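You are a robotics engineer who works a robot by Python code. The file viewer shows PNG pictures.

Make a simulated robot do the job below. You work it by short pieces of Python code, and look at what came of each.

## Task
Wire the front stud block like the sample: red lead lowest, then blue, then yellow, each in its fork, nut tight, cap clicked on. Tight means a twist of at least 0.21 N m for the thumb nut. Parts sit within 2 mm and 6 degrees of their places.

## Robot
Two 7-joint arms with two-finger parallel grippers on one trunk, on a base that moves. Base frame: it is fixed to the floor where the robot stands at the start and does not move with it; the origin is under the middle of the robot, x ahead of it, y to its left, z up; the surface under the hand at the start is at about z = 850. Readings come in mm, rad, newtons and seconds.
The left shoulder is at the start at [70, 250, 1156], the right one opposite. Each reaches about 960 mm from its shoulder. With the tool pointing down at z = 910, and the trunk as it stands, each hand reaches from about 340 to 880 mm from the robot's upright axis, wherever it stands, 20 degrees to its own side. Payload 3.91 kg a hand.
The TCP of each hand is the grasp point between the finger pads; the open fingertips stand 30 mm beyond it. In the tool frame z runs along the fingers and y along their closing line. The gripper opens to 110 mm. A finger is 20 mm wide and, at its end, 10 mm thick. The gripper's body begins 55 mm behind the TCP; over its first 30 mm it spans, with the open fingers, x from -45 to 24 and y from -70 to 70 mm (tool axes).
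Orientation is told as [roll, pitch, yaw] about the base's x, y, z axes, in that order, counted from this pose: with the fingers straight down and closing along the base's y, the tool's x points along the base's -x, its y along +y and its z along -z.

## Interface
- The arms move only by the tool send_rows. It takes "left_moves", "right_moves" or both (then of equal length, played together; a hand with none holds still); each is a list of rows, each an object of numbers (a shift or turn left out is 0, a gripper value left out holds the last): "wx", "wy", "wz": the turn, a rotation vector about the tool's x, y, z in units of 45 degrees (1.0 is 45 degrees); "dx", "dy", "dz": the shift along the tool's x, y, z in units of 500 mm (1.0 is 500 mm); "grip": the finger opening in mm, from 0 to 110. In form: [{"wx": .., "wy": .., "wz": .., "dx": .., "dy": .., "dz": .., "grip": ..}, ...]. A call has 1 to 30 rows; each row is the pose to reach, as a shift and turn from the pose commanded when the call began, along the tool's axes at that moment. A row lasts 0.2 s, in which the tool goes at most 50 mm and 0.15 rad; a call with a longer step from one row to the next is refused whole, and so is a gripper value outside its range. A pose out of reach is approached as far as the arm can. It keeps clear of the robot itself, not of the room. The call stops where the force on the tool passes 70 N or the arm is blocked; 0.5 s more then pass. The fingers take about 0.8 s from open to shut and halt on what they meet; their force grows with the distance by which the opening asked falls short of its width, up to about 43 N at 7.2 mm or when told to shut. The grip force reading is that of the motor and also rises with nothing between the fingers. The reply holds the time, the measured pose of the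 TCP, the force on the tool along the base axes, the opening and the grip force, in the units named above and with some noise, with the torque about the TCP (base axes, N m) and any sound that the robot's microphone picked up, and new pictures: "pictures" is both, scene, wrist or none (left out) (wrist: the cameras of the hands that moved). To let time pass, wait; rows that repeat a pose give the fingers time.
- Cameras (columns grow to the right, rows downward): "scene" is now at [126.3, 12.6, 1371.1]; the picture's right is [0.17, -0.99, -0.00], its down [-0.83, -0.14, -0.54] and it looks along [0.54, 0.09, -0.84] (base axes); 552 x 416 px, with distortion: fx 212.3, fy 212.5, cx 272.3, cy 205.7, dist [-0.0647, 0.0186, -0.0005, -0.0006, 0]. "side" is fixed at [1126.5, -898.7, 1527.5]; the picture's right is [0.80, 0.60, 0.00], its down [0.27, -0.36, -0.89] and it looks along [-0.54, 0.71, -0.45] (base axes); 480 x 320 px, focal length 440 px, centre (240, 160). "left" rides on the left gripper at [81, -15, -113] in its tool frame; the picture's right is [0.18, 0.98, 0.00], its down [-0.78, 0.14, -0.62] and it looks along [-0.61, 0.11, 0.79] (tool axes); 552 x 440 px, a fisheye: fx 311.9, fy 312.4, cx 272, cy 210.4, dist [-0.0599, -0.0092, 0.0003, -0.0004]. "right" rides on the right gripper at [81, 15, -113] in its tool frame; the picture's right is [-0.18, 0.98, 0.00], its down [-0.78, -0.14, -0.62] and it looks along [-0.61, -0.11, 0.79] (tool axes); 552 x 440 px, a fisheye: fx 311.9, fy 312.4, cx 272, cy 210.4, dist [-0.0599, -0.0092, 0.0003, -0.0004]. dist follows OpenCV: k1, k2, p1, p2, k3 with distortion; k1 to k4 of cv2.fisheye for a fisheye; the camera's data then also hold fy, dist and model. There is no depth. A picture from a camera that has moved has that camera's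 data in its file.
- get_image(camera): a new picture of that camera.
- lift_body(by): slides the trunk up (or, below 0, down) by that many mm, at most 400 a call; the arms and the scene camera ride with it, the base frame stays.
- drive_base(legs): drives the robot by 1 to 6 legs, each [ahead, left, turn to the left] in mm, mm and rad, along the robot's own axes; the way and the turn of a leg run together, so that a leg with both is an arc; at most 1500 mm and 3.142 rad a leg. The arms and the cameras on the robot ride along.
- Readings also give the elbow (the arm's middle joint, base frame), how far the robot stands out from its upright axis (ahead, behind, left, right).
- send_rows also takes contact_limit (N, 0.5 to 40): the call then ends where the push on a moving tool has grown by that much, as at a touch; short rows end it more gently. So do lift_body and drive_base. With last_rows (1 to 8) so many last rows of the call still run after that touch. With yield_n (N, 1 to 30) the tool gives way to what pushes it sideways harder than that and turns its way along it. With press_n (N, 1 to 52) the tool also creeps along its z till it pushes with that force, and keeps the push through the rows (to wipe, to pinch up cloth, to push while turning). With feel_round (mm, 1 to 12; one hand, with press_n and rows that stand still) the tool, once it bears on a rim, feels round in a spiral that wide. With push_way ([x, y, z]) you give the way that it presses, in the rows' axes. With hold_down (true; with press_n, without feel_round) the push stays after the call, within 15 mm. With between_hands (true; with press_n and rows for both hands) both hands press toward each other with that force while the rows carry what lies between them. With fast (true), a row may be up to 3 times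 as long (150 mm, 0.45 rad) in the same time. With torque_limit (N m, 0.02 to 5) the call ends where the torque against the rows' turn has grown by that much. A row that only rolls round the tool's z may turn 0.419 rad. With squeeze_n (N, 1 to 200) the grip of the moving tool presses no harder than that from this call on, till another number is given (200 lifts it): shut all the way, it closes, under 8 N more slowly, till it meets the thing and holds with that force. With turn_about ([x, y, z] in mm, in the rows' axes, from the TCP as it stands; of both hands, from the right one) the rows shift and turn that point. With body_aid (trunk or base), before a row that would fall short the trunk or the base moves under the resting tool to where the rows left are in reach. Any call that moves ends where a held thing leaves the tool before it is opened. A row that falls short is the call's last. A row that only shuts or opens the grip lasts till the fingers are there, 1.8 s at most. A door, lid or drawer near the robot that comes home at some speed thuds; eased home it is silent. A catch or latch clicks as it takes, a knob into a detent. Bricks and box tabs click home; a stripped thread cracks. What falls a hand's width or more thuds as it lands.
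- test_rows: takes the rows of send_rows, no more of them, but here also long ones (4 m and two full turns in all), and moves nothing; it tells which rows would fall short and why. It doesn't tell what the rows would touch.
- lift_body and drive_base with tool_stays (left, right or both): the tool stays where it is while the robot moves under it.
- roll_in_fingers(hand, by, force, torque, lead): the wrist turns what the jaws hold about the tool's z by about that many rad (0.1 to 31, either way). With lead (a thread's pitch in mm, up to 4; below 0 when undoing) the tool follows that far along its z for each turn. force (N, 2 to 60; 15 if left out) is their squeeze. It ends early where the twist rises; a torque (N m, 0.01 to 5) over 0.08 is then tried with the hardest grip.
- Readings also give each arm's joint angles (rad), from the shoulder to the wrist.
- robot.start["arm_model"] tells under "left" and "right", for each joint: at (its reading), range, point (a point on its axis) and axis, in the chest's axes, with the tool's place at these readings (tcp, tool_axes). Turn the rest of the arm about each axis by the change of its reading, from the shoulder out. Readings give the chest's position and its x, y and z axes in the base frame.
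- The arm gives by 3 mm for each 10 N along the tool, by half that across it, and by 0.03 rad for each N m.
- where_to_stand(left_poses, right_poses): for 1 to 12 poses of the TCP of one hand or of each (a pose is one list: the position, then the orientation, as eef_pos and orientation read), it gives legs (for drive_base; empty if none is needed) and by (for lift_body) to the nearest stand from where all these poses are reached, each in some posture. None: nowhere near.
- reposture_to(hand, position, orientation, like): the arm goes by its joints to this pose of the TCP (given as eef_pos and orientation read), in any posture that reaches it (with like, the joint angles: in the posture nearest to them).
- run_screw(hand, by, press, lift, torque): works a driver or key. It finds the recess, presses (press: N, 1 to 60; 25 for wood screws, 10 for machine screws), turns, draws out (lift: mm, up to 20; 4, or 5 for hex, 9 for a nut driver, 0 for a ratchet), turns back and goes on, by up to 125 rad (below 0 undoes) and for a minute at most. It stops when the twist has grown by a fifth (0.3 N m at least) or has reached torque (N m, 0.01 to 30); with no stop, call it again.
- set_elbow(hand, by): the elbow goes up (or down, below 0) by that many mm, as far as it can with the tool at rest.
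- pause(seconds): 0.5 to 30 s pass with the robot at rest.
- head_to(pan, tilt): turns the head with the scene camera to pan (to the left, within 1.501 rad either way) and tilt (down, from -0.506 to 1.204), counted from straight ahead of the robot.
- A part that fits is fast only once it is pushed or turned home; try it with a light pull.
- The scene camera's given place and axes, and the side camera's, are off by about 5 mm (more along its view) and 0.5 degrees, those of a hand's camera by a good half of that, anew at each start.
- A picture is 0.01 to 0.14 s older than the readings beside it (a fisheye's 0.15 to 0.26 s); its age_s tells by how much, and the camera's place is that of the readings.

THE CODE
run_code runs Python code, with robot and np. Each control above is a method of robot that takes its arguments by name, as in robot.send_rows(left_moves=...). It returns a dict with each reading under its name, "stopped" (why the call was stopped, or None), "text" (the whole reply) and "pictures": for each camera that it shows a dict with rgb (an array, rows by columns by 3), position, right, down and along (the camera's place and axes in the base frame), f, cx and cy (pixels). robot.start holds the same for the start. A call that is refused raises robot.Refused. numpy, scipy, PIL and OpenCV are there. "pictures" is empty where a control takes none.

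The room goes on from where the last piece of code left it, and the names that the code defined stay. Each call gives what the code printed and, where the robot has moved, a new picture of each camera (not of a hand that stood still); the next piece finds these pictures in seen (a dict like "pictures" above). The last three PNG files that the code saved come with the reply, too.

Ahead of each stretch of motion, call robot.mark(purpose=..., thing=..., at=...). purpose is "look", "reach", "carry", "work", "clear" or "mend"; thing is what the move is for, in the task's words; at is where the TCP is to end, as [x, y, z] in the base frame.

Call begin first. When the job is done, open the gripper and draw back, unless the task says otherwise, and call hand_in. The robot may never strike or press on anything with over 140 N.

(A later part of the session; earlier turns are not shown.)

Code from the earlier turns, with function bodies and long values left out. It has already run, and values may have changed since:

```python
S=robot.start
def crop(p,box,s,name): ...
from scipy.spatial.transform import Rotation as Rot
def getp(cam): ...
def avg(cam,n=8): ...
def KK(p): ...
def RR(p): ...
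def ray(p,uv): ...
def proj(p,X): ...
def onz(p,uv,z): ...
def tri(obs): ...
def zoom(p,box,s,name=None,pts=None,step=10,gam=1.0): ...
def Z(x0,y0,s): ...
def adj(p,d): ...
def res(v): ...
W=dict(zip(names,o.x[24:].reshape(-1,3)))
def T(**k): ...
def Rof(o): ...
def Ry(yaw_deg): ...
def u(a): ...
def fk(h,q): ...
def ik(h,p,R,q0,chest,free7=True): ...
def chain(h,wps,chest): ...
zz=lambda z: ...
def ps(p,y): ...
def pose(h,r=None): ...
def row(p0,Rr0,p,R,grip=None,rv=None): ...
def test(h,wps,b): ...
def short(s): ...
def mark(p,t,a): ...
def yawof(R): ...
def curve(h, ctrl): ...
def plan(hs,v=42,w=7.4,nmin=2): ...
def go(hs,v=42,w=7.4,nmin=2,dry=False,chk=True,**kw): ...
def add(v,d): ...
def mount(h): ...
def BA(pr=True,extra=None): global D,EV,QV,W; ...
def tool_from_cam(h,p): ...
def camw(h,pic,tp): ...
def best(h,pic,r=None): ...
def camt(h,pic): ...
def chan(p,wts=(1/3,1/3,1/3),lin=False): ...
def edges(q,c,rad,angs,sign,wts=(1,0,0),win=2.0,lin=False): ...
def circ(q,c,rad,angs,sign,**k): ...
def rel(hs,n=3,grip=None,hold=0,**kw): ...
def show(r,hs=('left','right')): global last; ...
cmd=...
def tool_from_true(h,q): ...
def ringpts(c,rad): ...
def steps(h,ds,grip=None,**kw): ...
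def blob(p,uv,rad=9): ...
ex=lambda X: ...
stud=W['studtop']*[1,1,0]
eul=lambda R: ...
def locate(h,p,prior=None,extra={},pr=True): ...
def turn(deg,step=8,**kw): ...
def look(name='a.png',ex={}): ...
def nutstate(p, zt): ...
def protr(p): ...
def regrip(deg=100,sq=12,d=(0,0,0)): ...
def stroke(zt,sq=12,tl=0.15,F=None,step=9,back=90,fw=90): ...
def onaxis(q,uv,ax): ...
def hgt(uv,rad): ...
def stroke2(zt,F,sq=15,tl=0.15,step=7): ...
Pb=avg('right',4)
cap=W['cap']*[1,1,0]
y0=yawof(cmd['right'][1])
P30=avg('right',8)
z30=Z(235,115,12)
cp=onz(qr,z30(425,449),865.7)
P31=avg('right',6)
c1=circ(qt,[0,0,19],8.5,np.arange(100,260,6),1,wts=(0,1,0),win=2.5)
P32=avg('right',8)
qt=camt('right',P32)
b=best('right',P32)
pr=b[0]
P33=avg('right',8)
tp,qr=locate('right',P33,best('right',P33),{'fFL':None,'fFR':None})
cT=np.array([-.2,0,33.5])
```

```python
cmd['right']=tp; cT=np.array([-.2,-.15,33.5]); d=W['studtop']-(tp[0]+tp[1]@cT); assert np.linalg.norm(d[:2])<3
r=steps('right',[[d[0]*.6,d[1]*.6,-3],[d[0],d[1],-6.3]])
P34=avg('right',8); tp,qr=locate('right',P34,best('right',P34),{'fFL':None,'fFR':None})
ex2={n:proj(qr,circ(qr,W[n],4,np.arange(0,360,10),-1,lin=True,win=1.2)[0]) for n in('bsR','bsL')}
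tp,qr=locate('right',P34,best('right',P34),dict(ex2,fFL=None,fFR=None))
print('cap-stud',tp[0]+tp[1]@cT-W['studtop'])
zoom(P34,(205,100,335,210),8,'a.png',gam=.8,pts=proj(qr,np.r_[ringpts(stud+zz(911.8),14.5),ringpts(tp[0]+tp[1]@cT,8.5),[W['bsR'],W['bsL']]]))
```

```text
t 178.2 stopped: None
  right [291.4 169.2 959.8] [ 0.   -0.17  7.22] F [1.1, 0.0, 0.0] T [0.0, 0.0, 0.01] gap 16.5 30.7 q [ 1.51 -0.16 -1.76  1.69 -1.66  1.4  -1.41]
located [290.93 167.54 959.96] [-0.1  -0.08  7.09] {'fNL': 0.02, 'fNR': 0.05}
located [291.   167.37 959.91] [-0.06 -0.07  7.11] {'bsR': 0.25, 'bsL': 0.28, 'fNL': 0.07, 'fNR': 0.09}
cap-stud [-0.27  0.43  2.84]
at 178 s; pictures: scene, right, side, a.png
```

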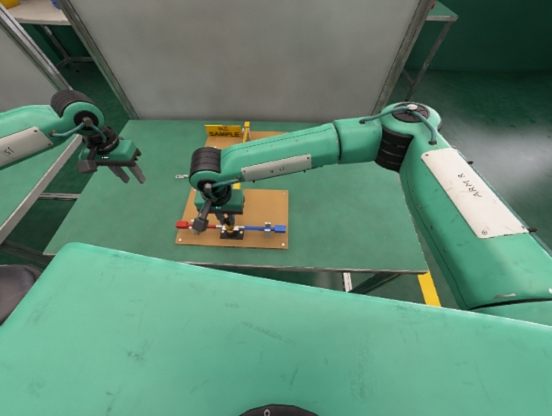

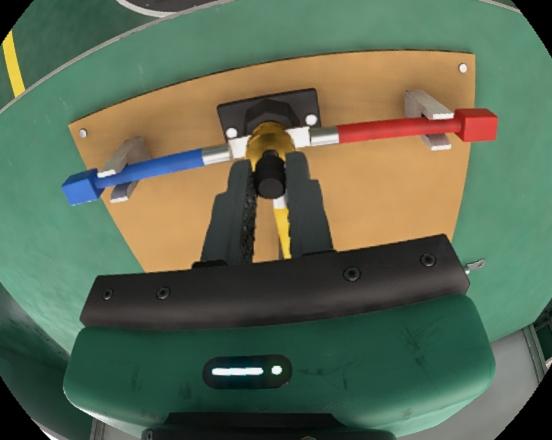

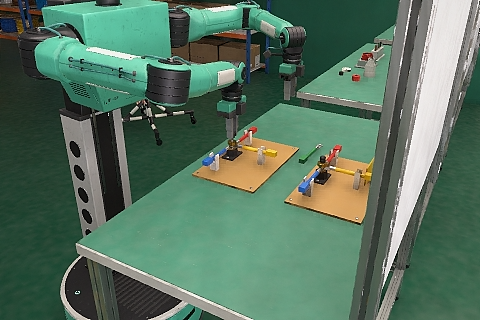

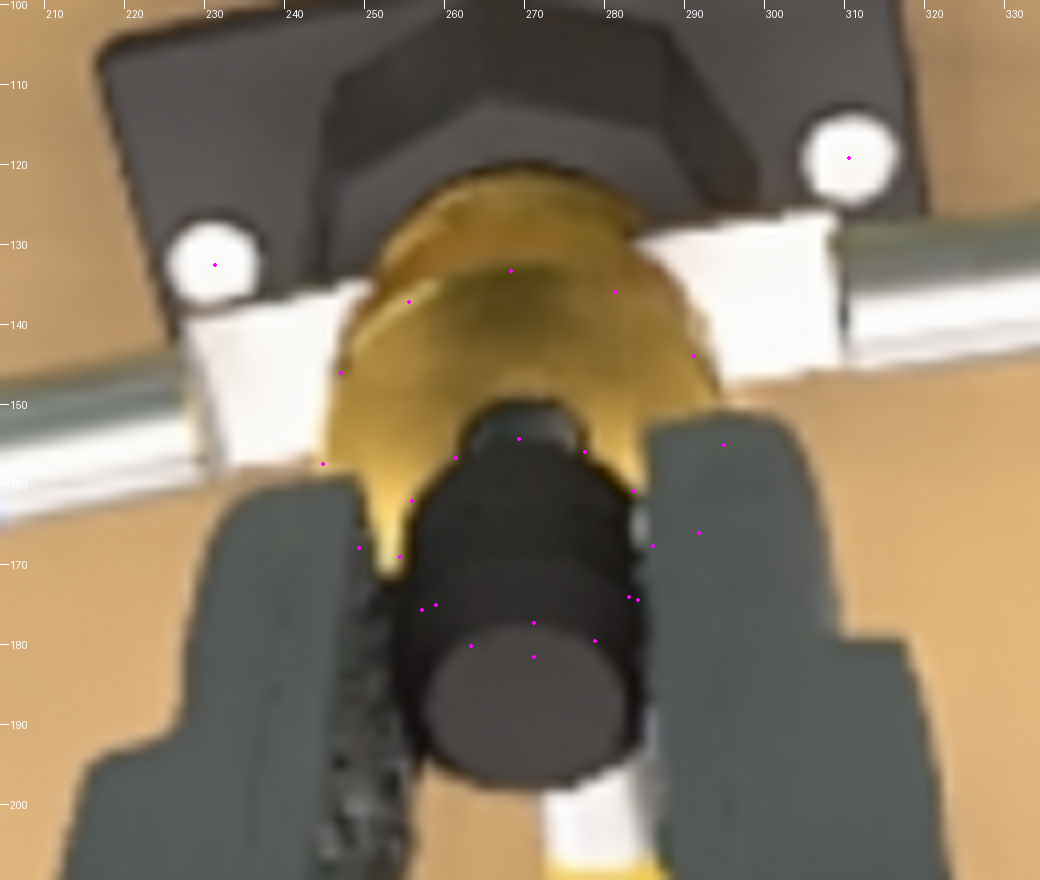

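```python
cmd['right']=tp
r=steps('right',[[.2,-.4,-z] for z in np.arange(1,15.1,1)],contact_limit=6)
def capstate(name='a.png'):
    p=avg('right',8); tp,qr=locate('right',p,best('right',p),{'fFL':None,'fFR':None},pr=False)
    ex2={n:proj(qr,circ(qr,W[n],4,np.arange(0,360,10),-1,lin=True,win=1.2)[0]) for n in('bsR','bsL')}
    tp,qr=locate('right',p,best('right',p),dict(ex2,fFL=None,fFR=None))
    print('cap rim',tp[0]+tp[1]@cT,'-stud',tp[0]+tp[1]@cT-W['studtop'])
    zoom(p,(205,100,335,210),8,name,gam=.7,pts=proj(qr,np.r_[ringpts(tp[0]+tp[1]@(cT-zz(19.3)),5.9),ringpts(tp[0]+tp[1]@cT,8.5),[W['bsR'],W['bsL']]])); return p,tp,qr
P35,tp,qr=capstate()
```

```text
t 181.8 stopped: stopped in row 15 (right hand): the force on the tool changed by as much as was asked; the commanded pose now lies on the row's line, as far along as the tool got
  right [290.  166.9 950.6] [ 0.11 -0.17  7.22] F [-0.2, 0.0, 0.7] T [0.03, 0.04, -0.01] gap 16.5 30.5 q [ 1.5  -0.16 -1.77  1.68 -1.67  1.39 -1.41]
   stopped in row 15 (right hand) : the force on the tool changed by as much as was asked; the commanded pose now lies on the row's line, as far along as the tool got
located [290.83 166.84 950.52] [ 0.01 -0.12  7.08] {'bsR': 0.11, 'bsL': 0.23, 'fNL': 0.21, 'fNR': 0.11}
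cap rim [291.12 166.73 917.02] -stud [-0.42 -0.05 -6.55]
at 182 s; pictures: scene, right, side, a.png
```

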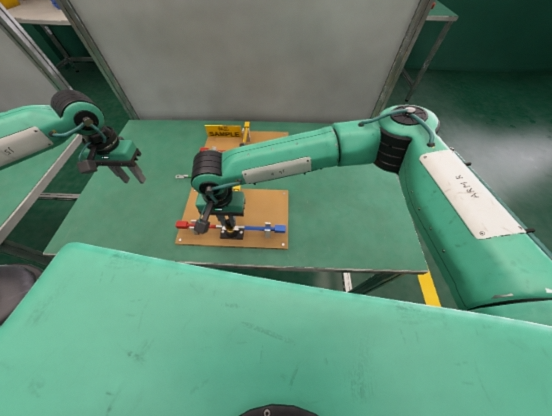

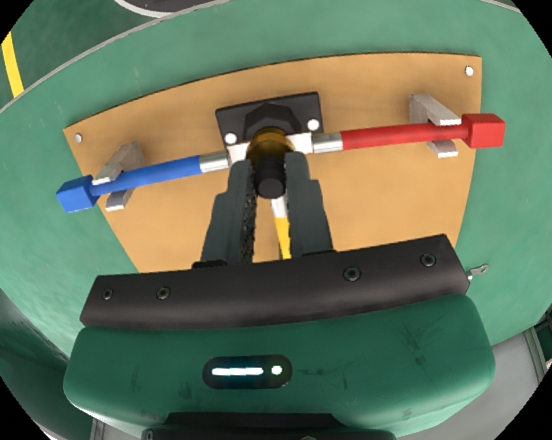

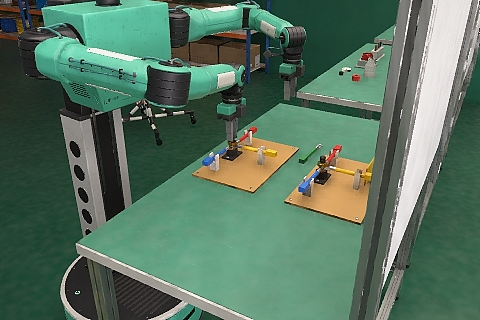

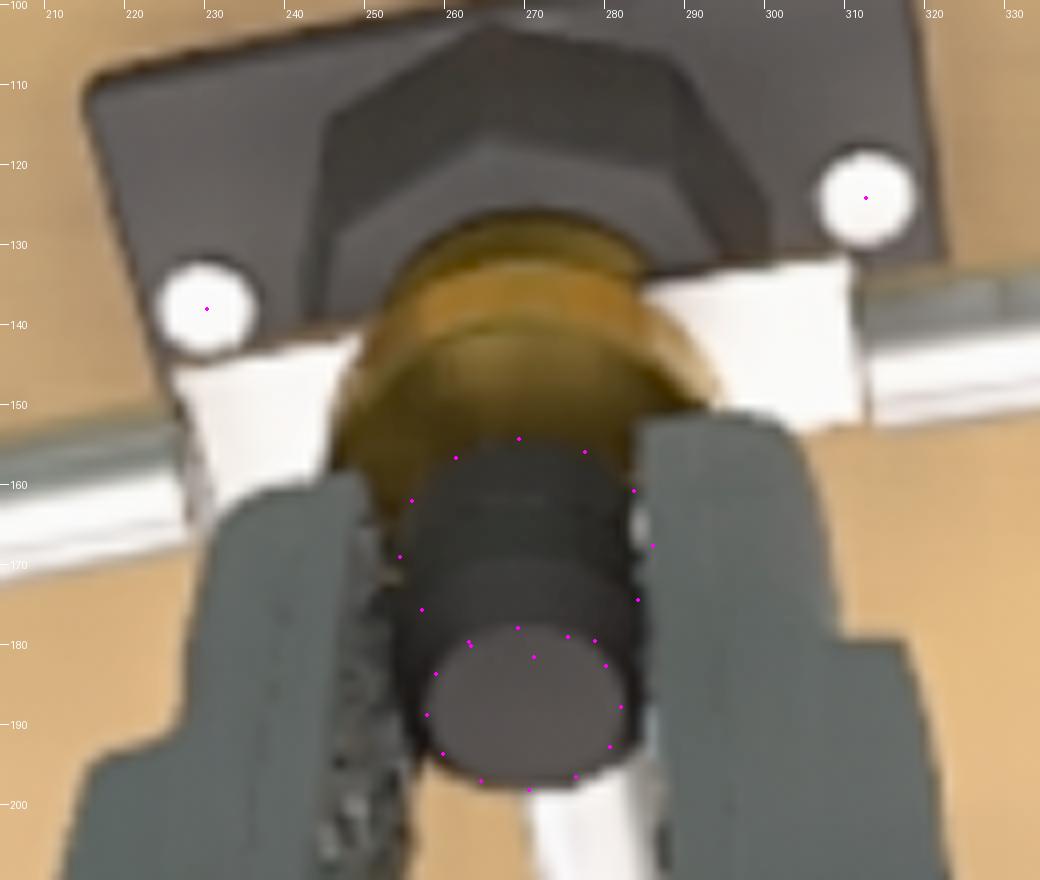

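```python
mark('work','cap',stud+zz(947))
r=robot.send_rows(right_moves=[{}]*8,press_n=20); cmd['right']=None; show(r,['right'])
print([l for l in r['text'].split('\n') if l.split(':')[0] not in S])
P36,tp,qr=capstate()
```

```text
t 183.6 stopped: None
  right [290.9 167.9 949. ] [ 0.11 -0.23  7.22] F [-0.9, -2.2, 18.0] T [-0.08, 0.02, 0.01] gap 16.6 30.4 q [ 1.49 -0.16 -1.78  1.68 -1.67  1.39 -1.41]
   left_mean force : [-0.1, -0.08, -0.06]
   right_mean force : [-0.41, -1.68, 16.65]
   heard : snap
['left_mean force: [-0.1, -0.08, -0.06]', 'right_mean force: [-0.41, -1.68, 16.65]', "right joints allow a turn about the tool's z of: [4.712, -1.571]", 'heard: snap']
located [290.53 166.96 948.01] [ 0.06 -0.12  7.11] {'bsR': 0.18, 'bsL': 0.15, 'fNL': 0.07, 'fNR': 0.07}
cap rim [290.81 166.88 914.51] -stud [-0.73  0.09 -9.06]
at 184 s; pictures: scene, side, a.png
```

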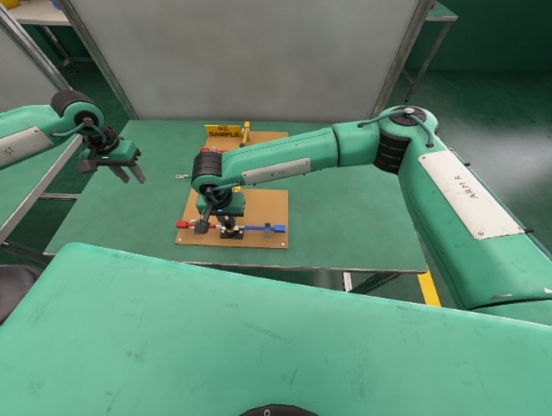

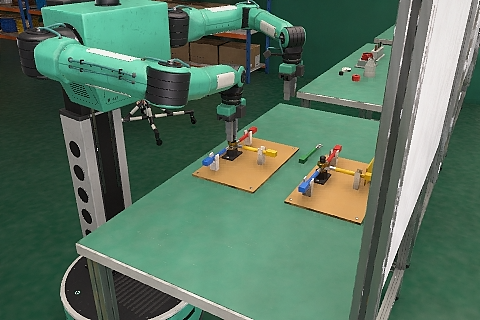

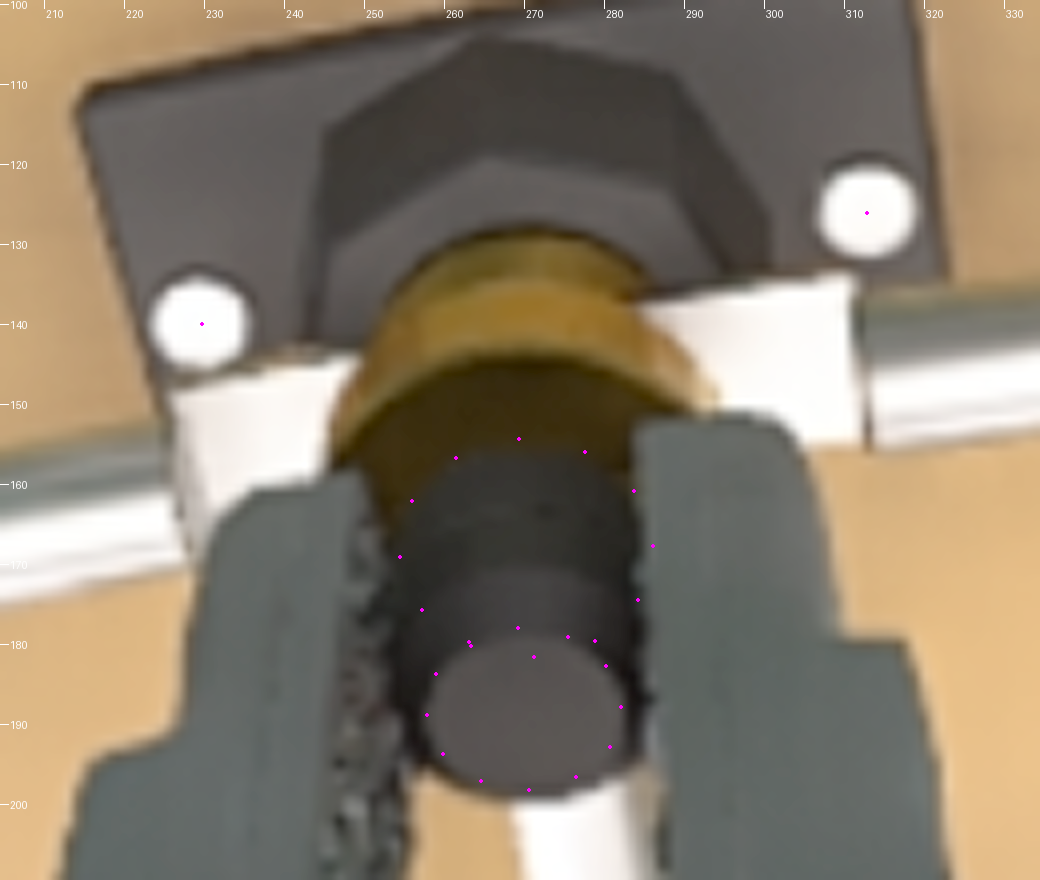

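```python
cmd['right']=tp
r=steps('right',[[0,0,z] for z in (1.7,3.4,5.0,5.0,5.0)])
Fz=r['right_mean force'][2]; up=float(np.clip((Fz+3)*.3,0,2.5)); print(Fz,up)
if up>.15: r=steps('right',[[0,0,z] for z in (up/2,up,up,up)])
P37,tp,qr=capstate()
```

```text
t 184.6 stopped: None
  right [290.8 167.9 948.9] [ 0.23 -0.23  7.22] F [1.1, 0.0, 7.1] T [0.07, -0.01, 0.01] gap 16.5 30.2 q [ 1.5  -0.16 -1.78  1.68 -1.68  1.39 -1.41]
   left_mean force : [0.36, 0.13, 0.28]
   right_mean force : [1.58, 0.16, 6.86]
6.86 2.5
t 185.5 stopped: None
  right [290.9 167.9 948.9] [ 0.11 -0.17  7.22] F [-0.2, 1.0, -1.1] T [-0.02, 0.03, -0.01] gap 16.5 31.0 q [ 1.5  -0.16 -1.78  1.68 -1.67  1.39 -1.41]
   left_mean force : [-0.27, 0.37, -0.03]
   right_mean force : [-1.17, 0.79, -0.11]
located [290.44 166.95 947.91] [ 0.06 -0.06  7.07] {'bsR': 0.14, 'bsL': 0.13, 'fNL': 0.11, 'fNR': 0.08}
cap rim [290.69 166.87 914.41] -stud [-0.84  0.08 -9.17]
at 186 s; pictures: scene, side, a.png
```

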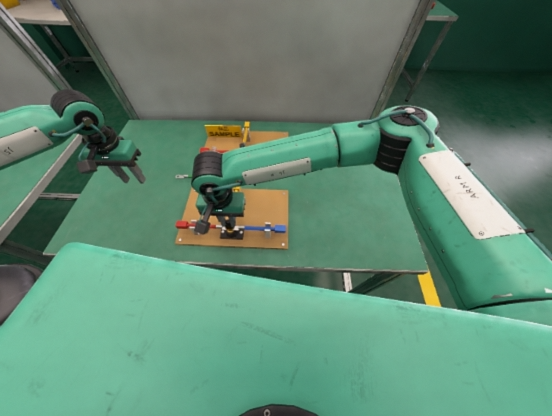

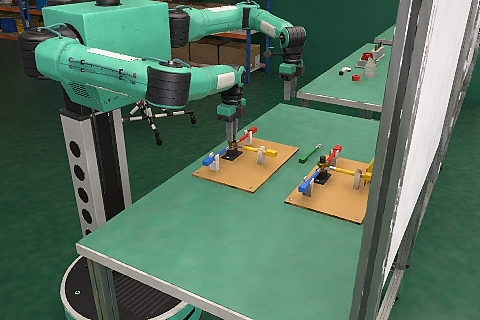

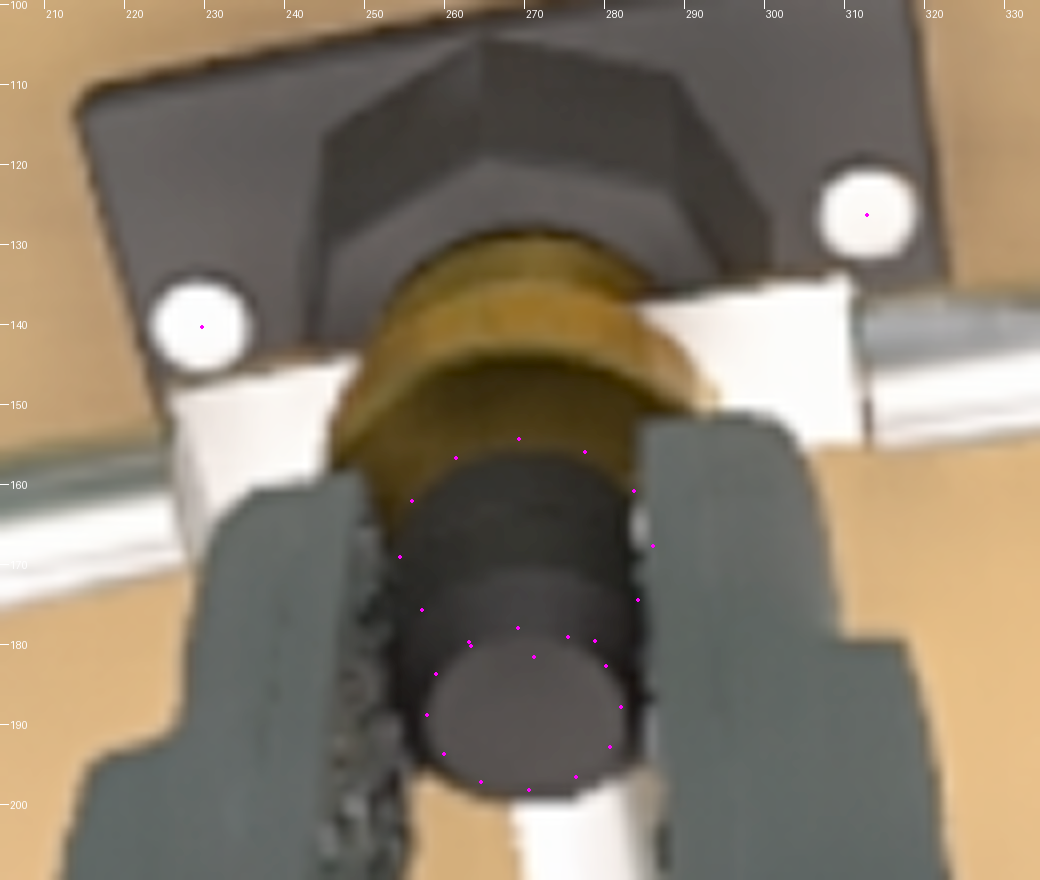

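```python
r=steps('right',[[0,0,z] for z in (.6,1.1,1.1,1.1)])
P38,tp,qr=capstate()
```

```text
t 186.4 stopped: None
  right [290.9 167.9 948.9] [ 0.11 -0.06  7.22] F [-0.5, 1.5, -3.9] T [0.03, 0.05, 0.02] gap 16.5 30.6 q [ 1.5  -0.16 -1.78  1.68 -1.67  1.39 -1.41]
   left_mean force : [-0.12, -0.07, 0.35]
   right_mean force : [-0.87, 1.2, -2.78]
located [290.58 167.   947.89] [-0.02  0.02  7.12] {'bsR': 0.23, 'bsL': 0.11, 'fNL': 0.11, 'fNR': 0.14}
cap rim [290.79 166.86 914.39] -stud [-0.74  0.08 -9.18]
at 186 s; pictures: scene, side, a.png
```

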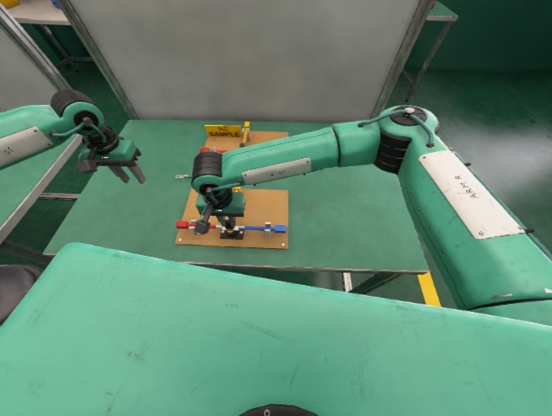

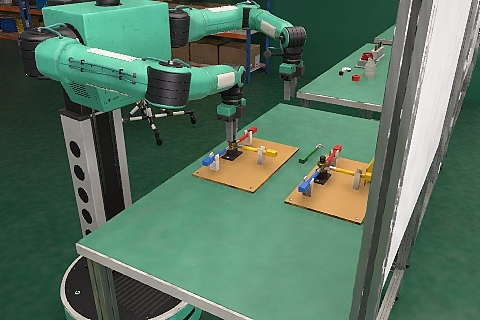

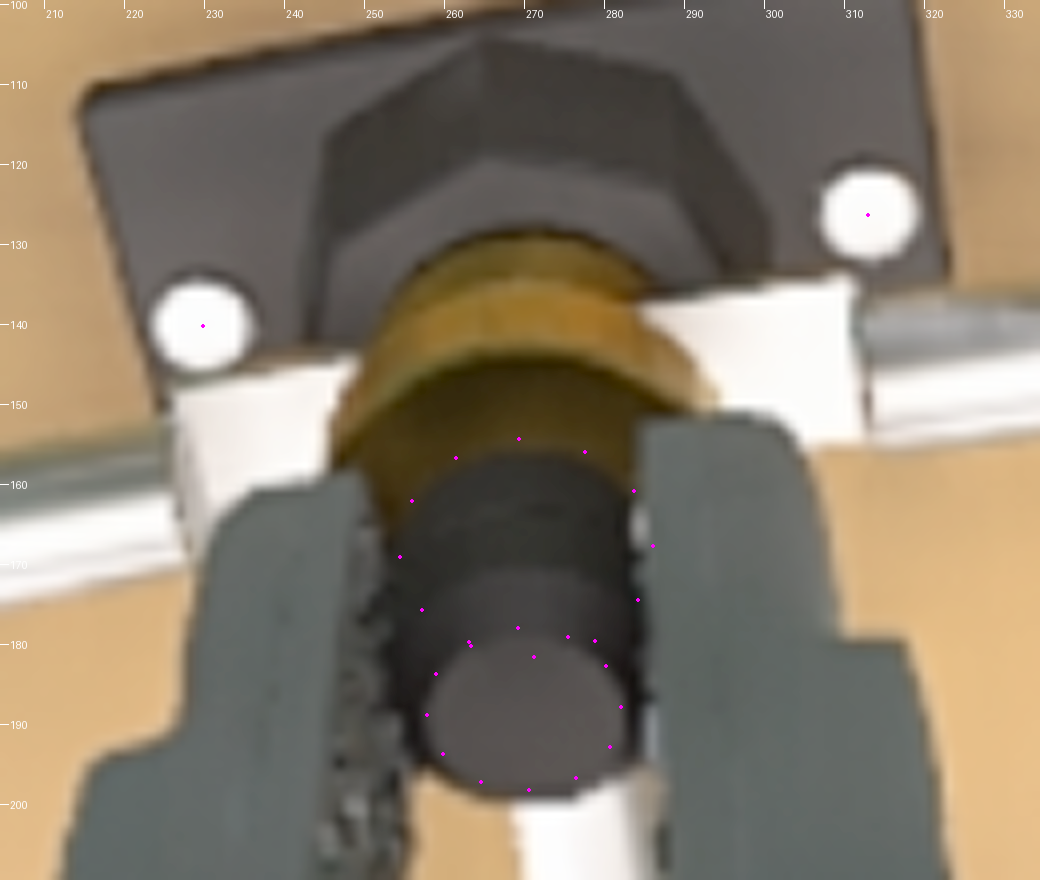

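```python
cmd['right']=tp; pr=tp[0]
mark('clear','cap',[310,150,1075])
r=steps('right',[[0,0,0]],grip=70)
r=go({'right':([(pr+zz(60),7.4),([310,150,1075],7.4)],None)},v=35)
P40={c:avg(c,8) for c in('right','scene','side')}
tp,qr=locate('right',P40['right'],best('right',P40['right']))
ax=np.degrees(np.arctan2(*(W['fFL']-W['fFR'])[[1,0]])); print(ax)
model=np.array([stud+u(ax+a)*k+zz(z) for a,z in((0,895),(180,898),(-90,901)) for k in(50,70,90,110,128)]+[stud+zz(933.5)])
zoom(P40['right'],(140,20,460,220),5,'a.png',pts=proj(qr,model),step=20)
zoom(P40['side'],(190,120,380,205),8,'b.png',gam=.8)
zoom(P40['scene'],(165,115,300,255),8,'c.png',pts=proj(adj(P40['scene'],D['scene']),model))
```

```text
t 187.2 stopped: None
  right [292.6 168.  949.4] [-0.11  0.17  7.22] F [-1.1, 0.0, 0.0] T [-0.03, -0.02, -0.01] gap 69.5 0.1 q [ 1.5  -0.16 -1.77  1.68 -1.67  1.39 -1.41]
   left_mean force : [-0.02, 0.13, -0.35]
   right_mean force : [-0.07, 0.59, -1.03]
t 188.9 stopped: None
  right [ 312.   149.5 1076.5] [0.   0.11 7.79] F [0.6, -0.3, 0.6] T [-0.04, 0.02, -0.03] gap 69.5 0.0 q [ 1.66 -0.09 -1.58  1.72 -1.49  1.54 -1.47]
located [ 311.01  150.19 1075.4 ] [0.04 0.07 7.63] {'fFR': 4.49, 'fFL': 0.14, 'fNL': 0.12, 'fNR': 0.22}
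97.56700972990399
at 189 s; pictures: scene, right, side, a.png, b.png, c.png
```

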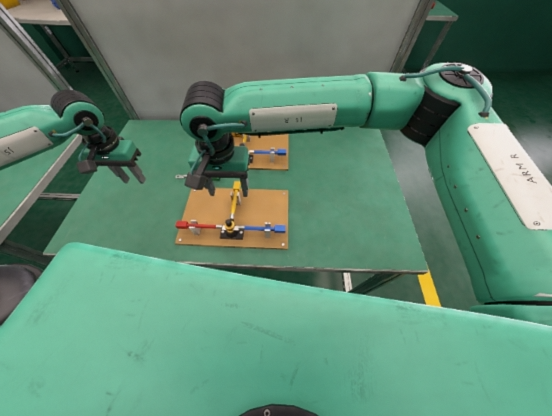

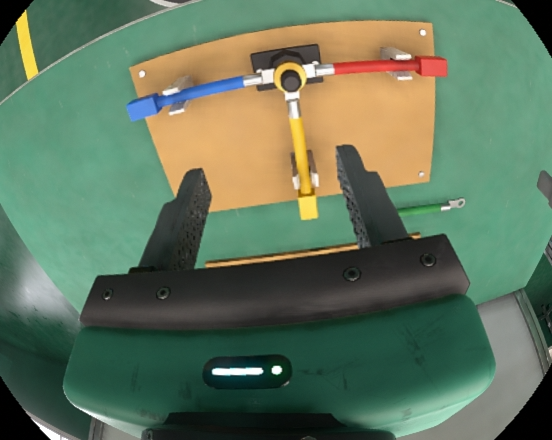

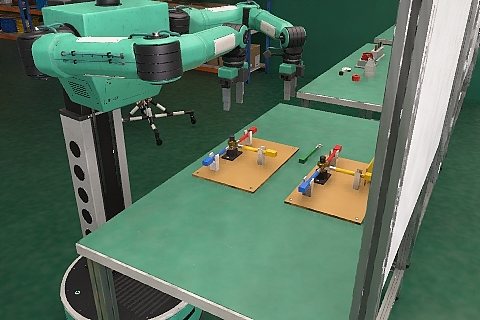

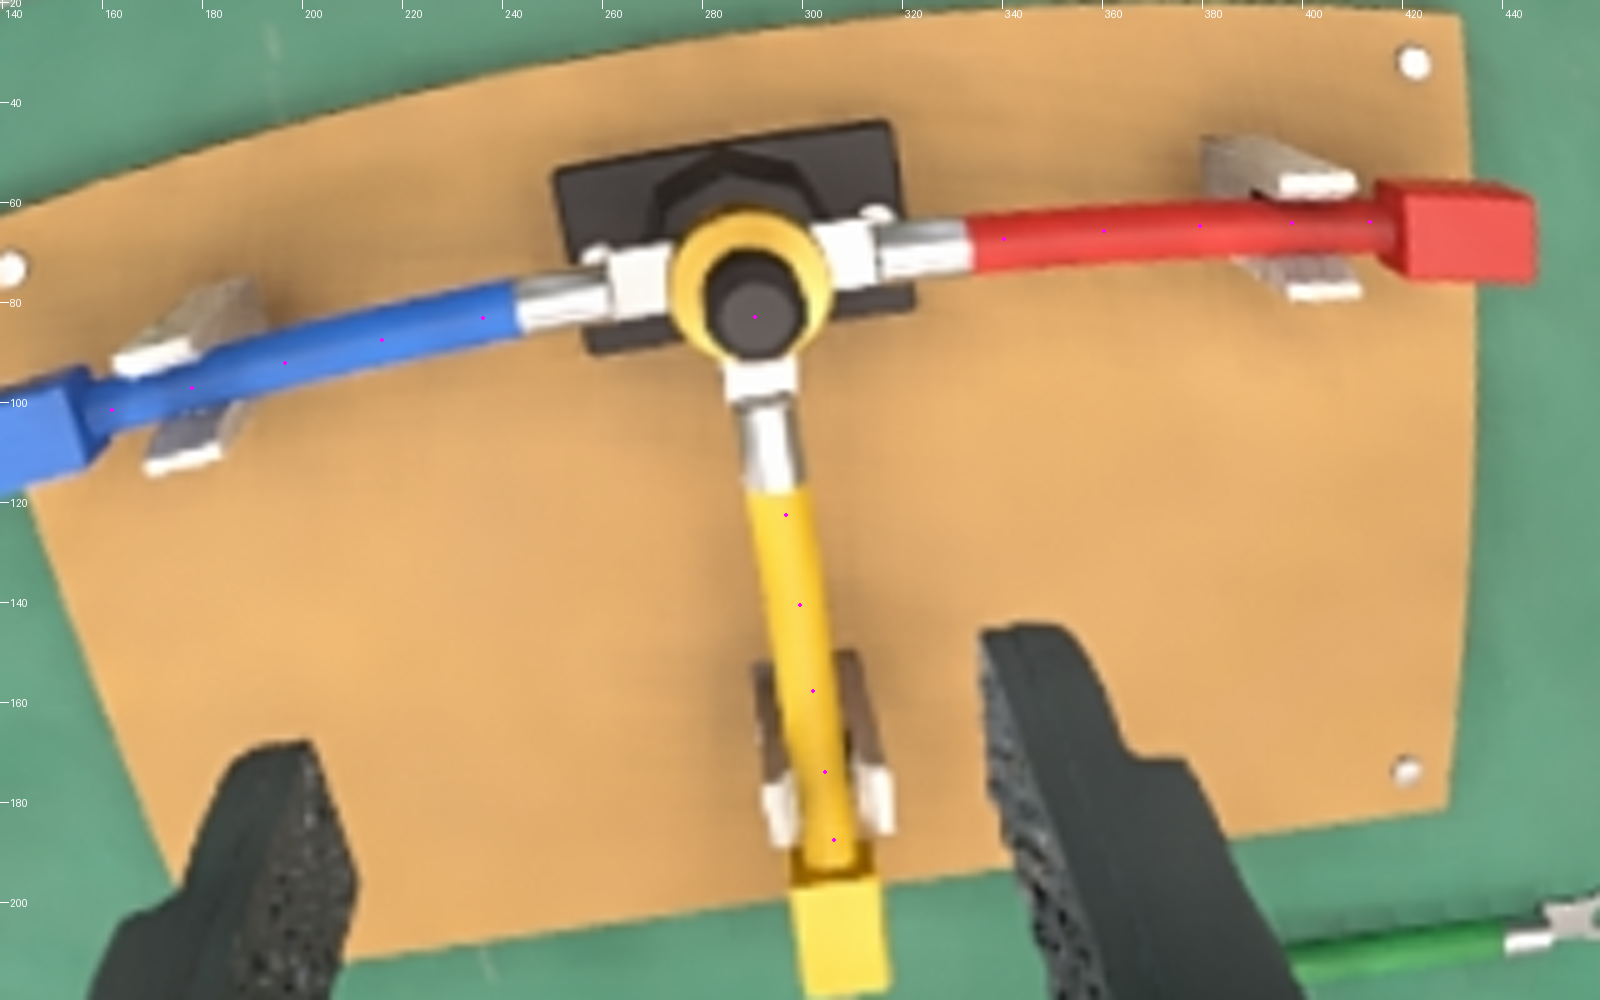

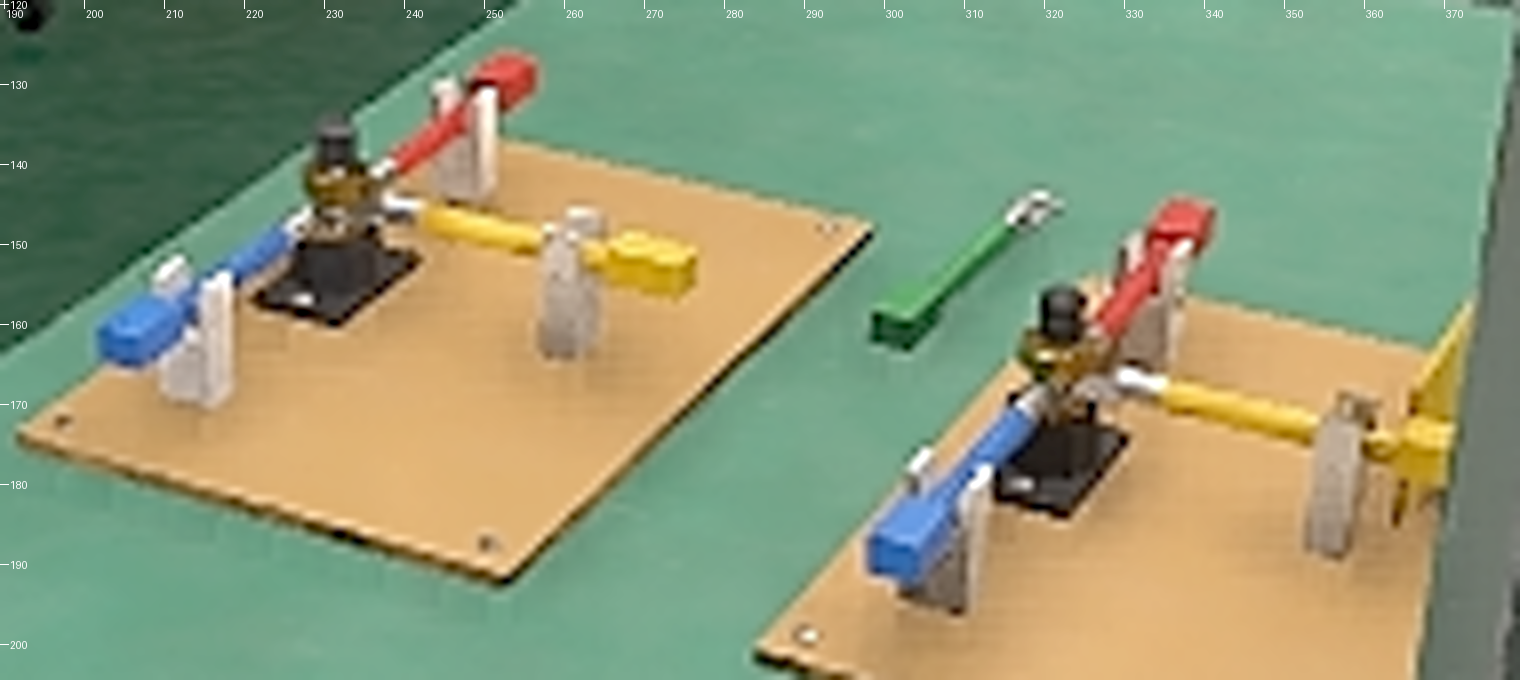

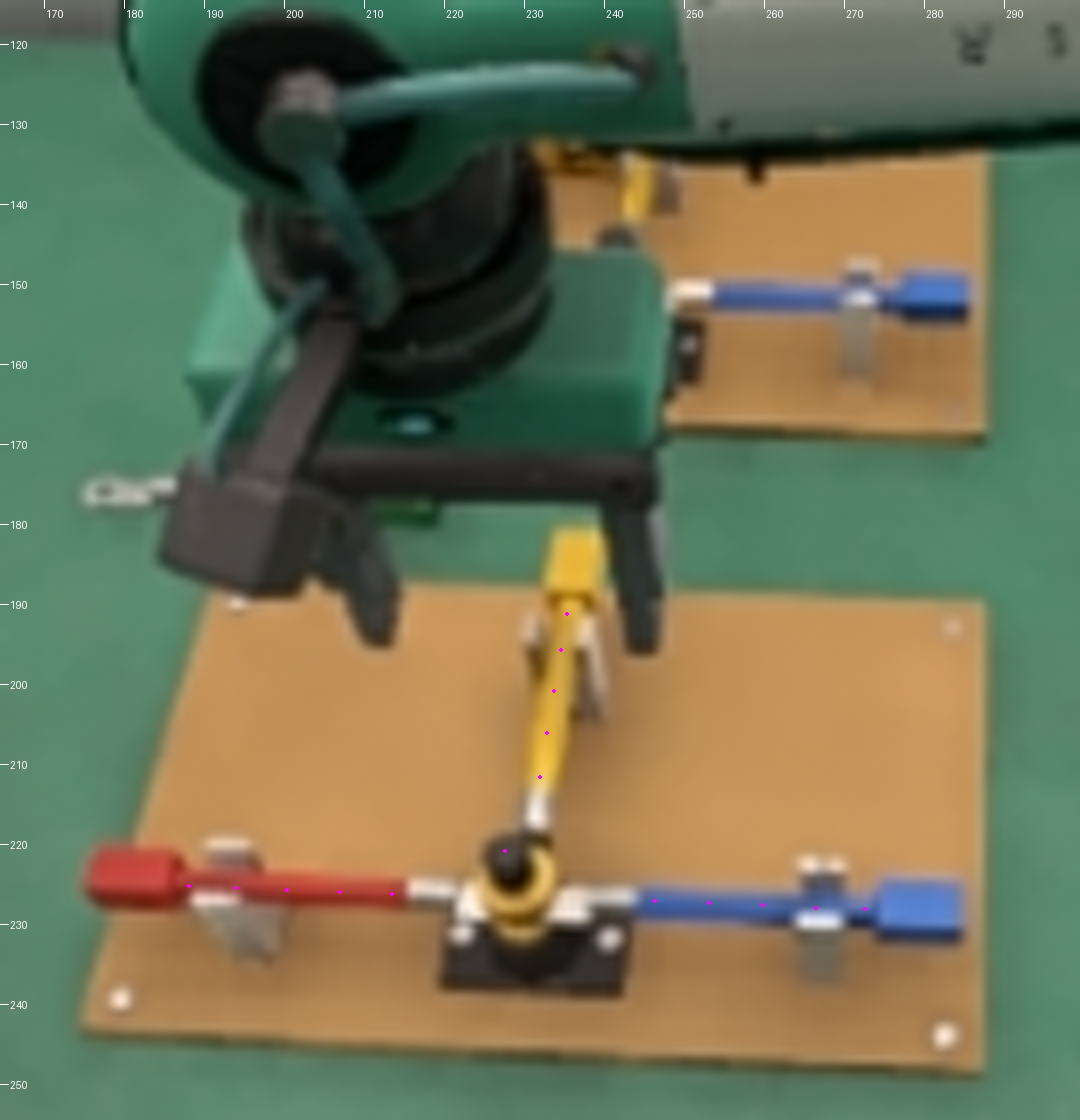

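Request:
hand_in()

```text
Handed in.
```

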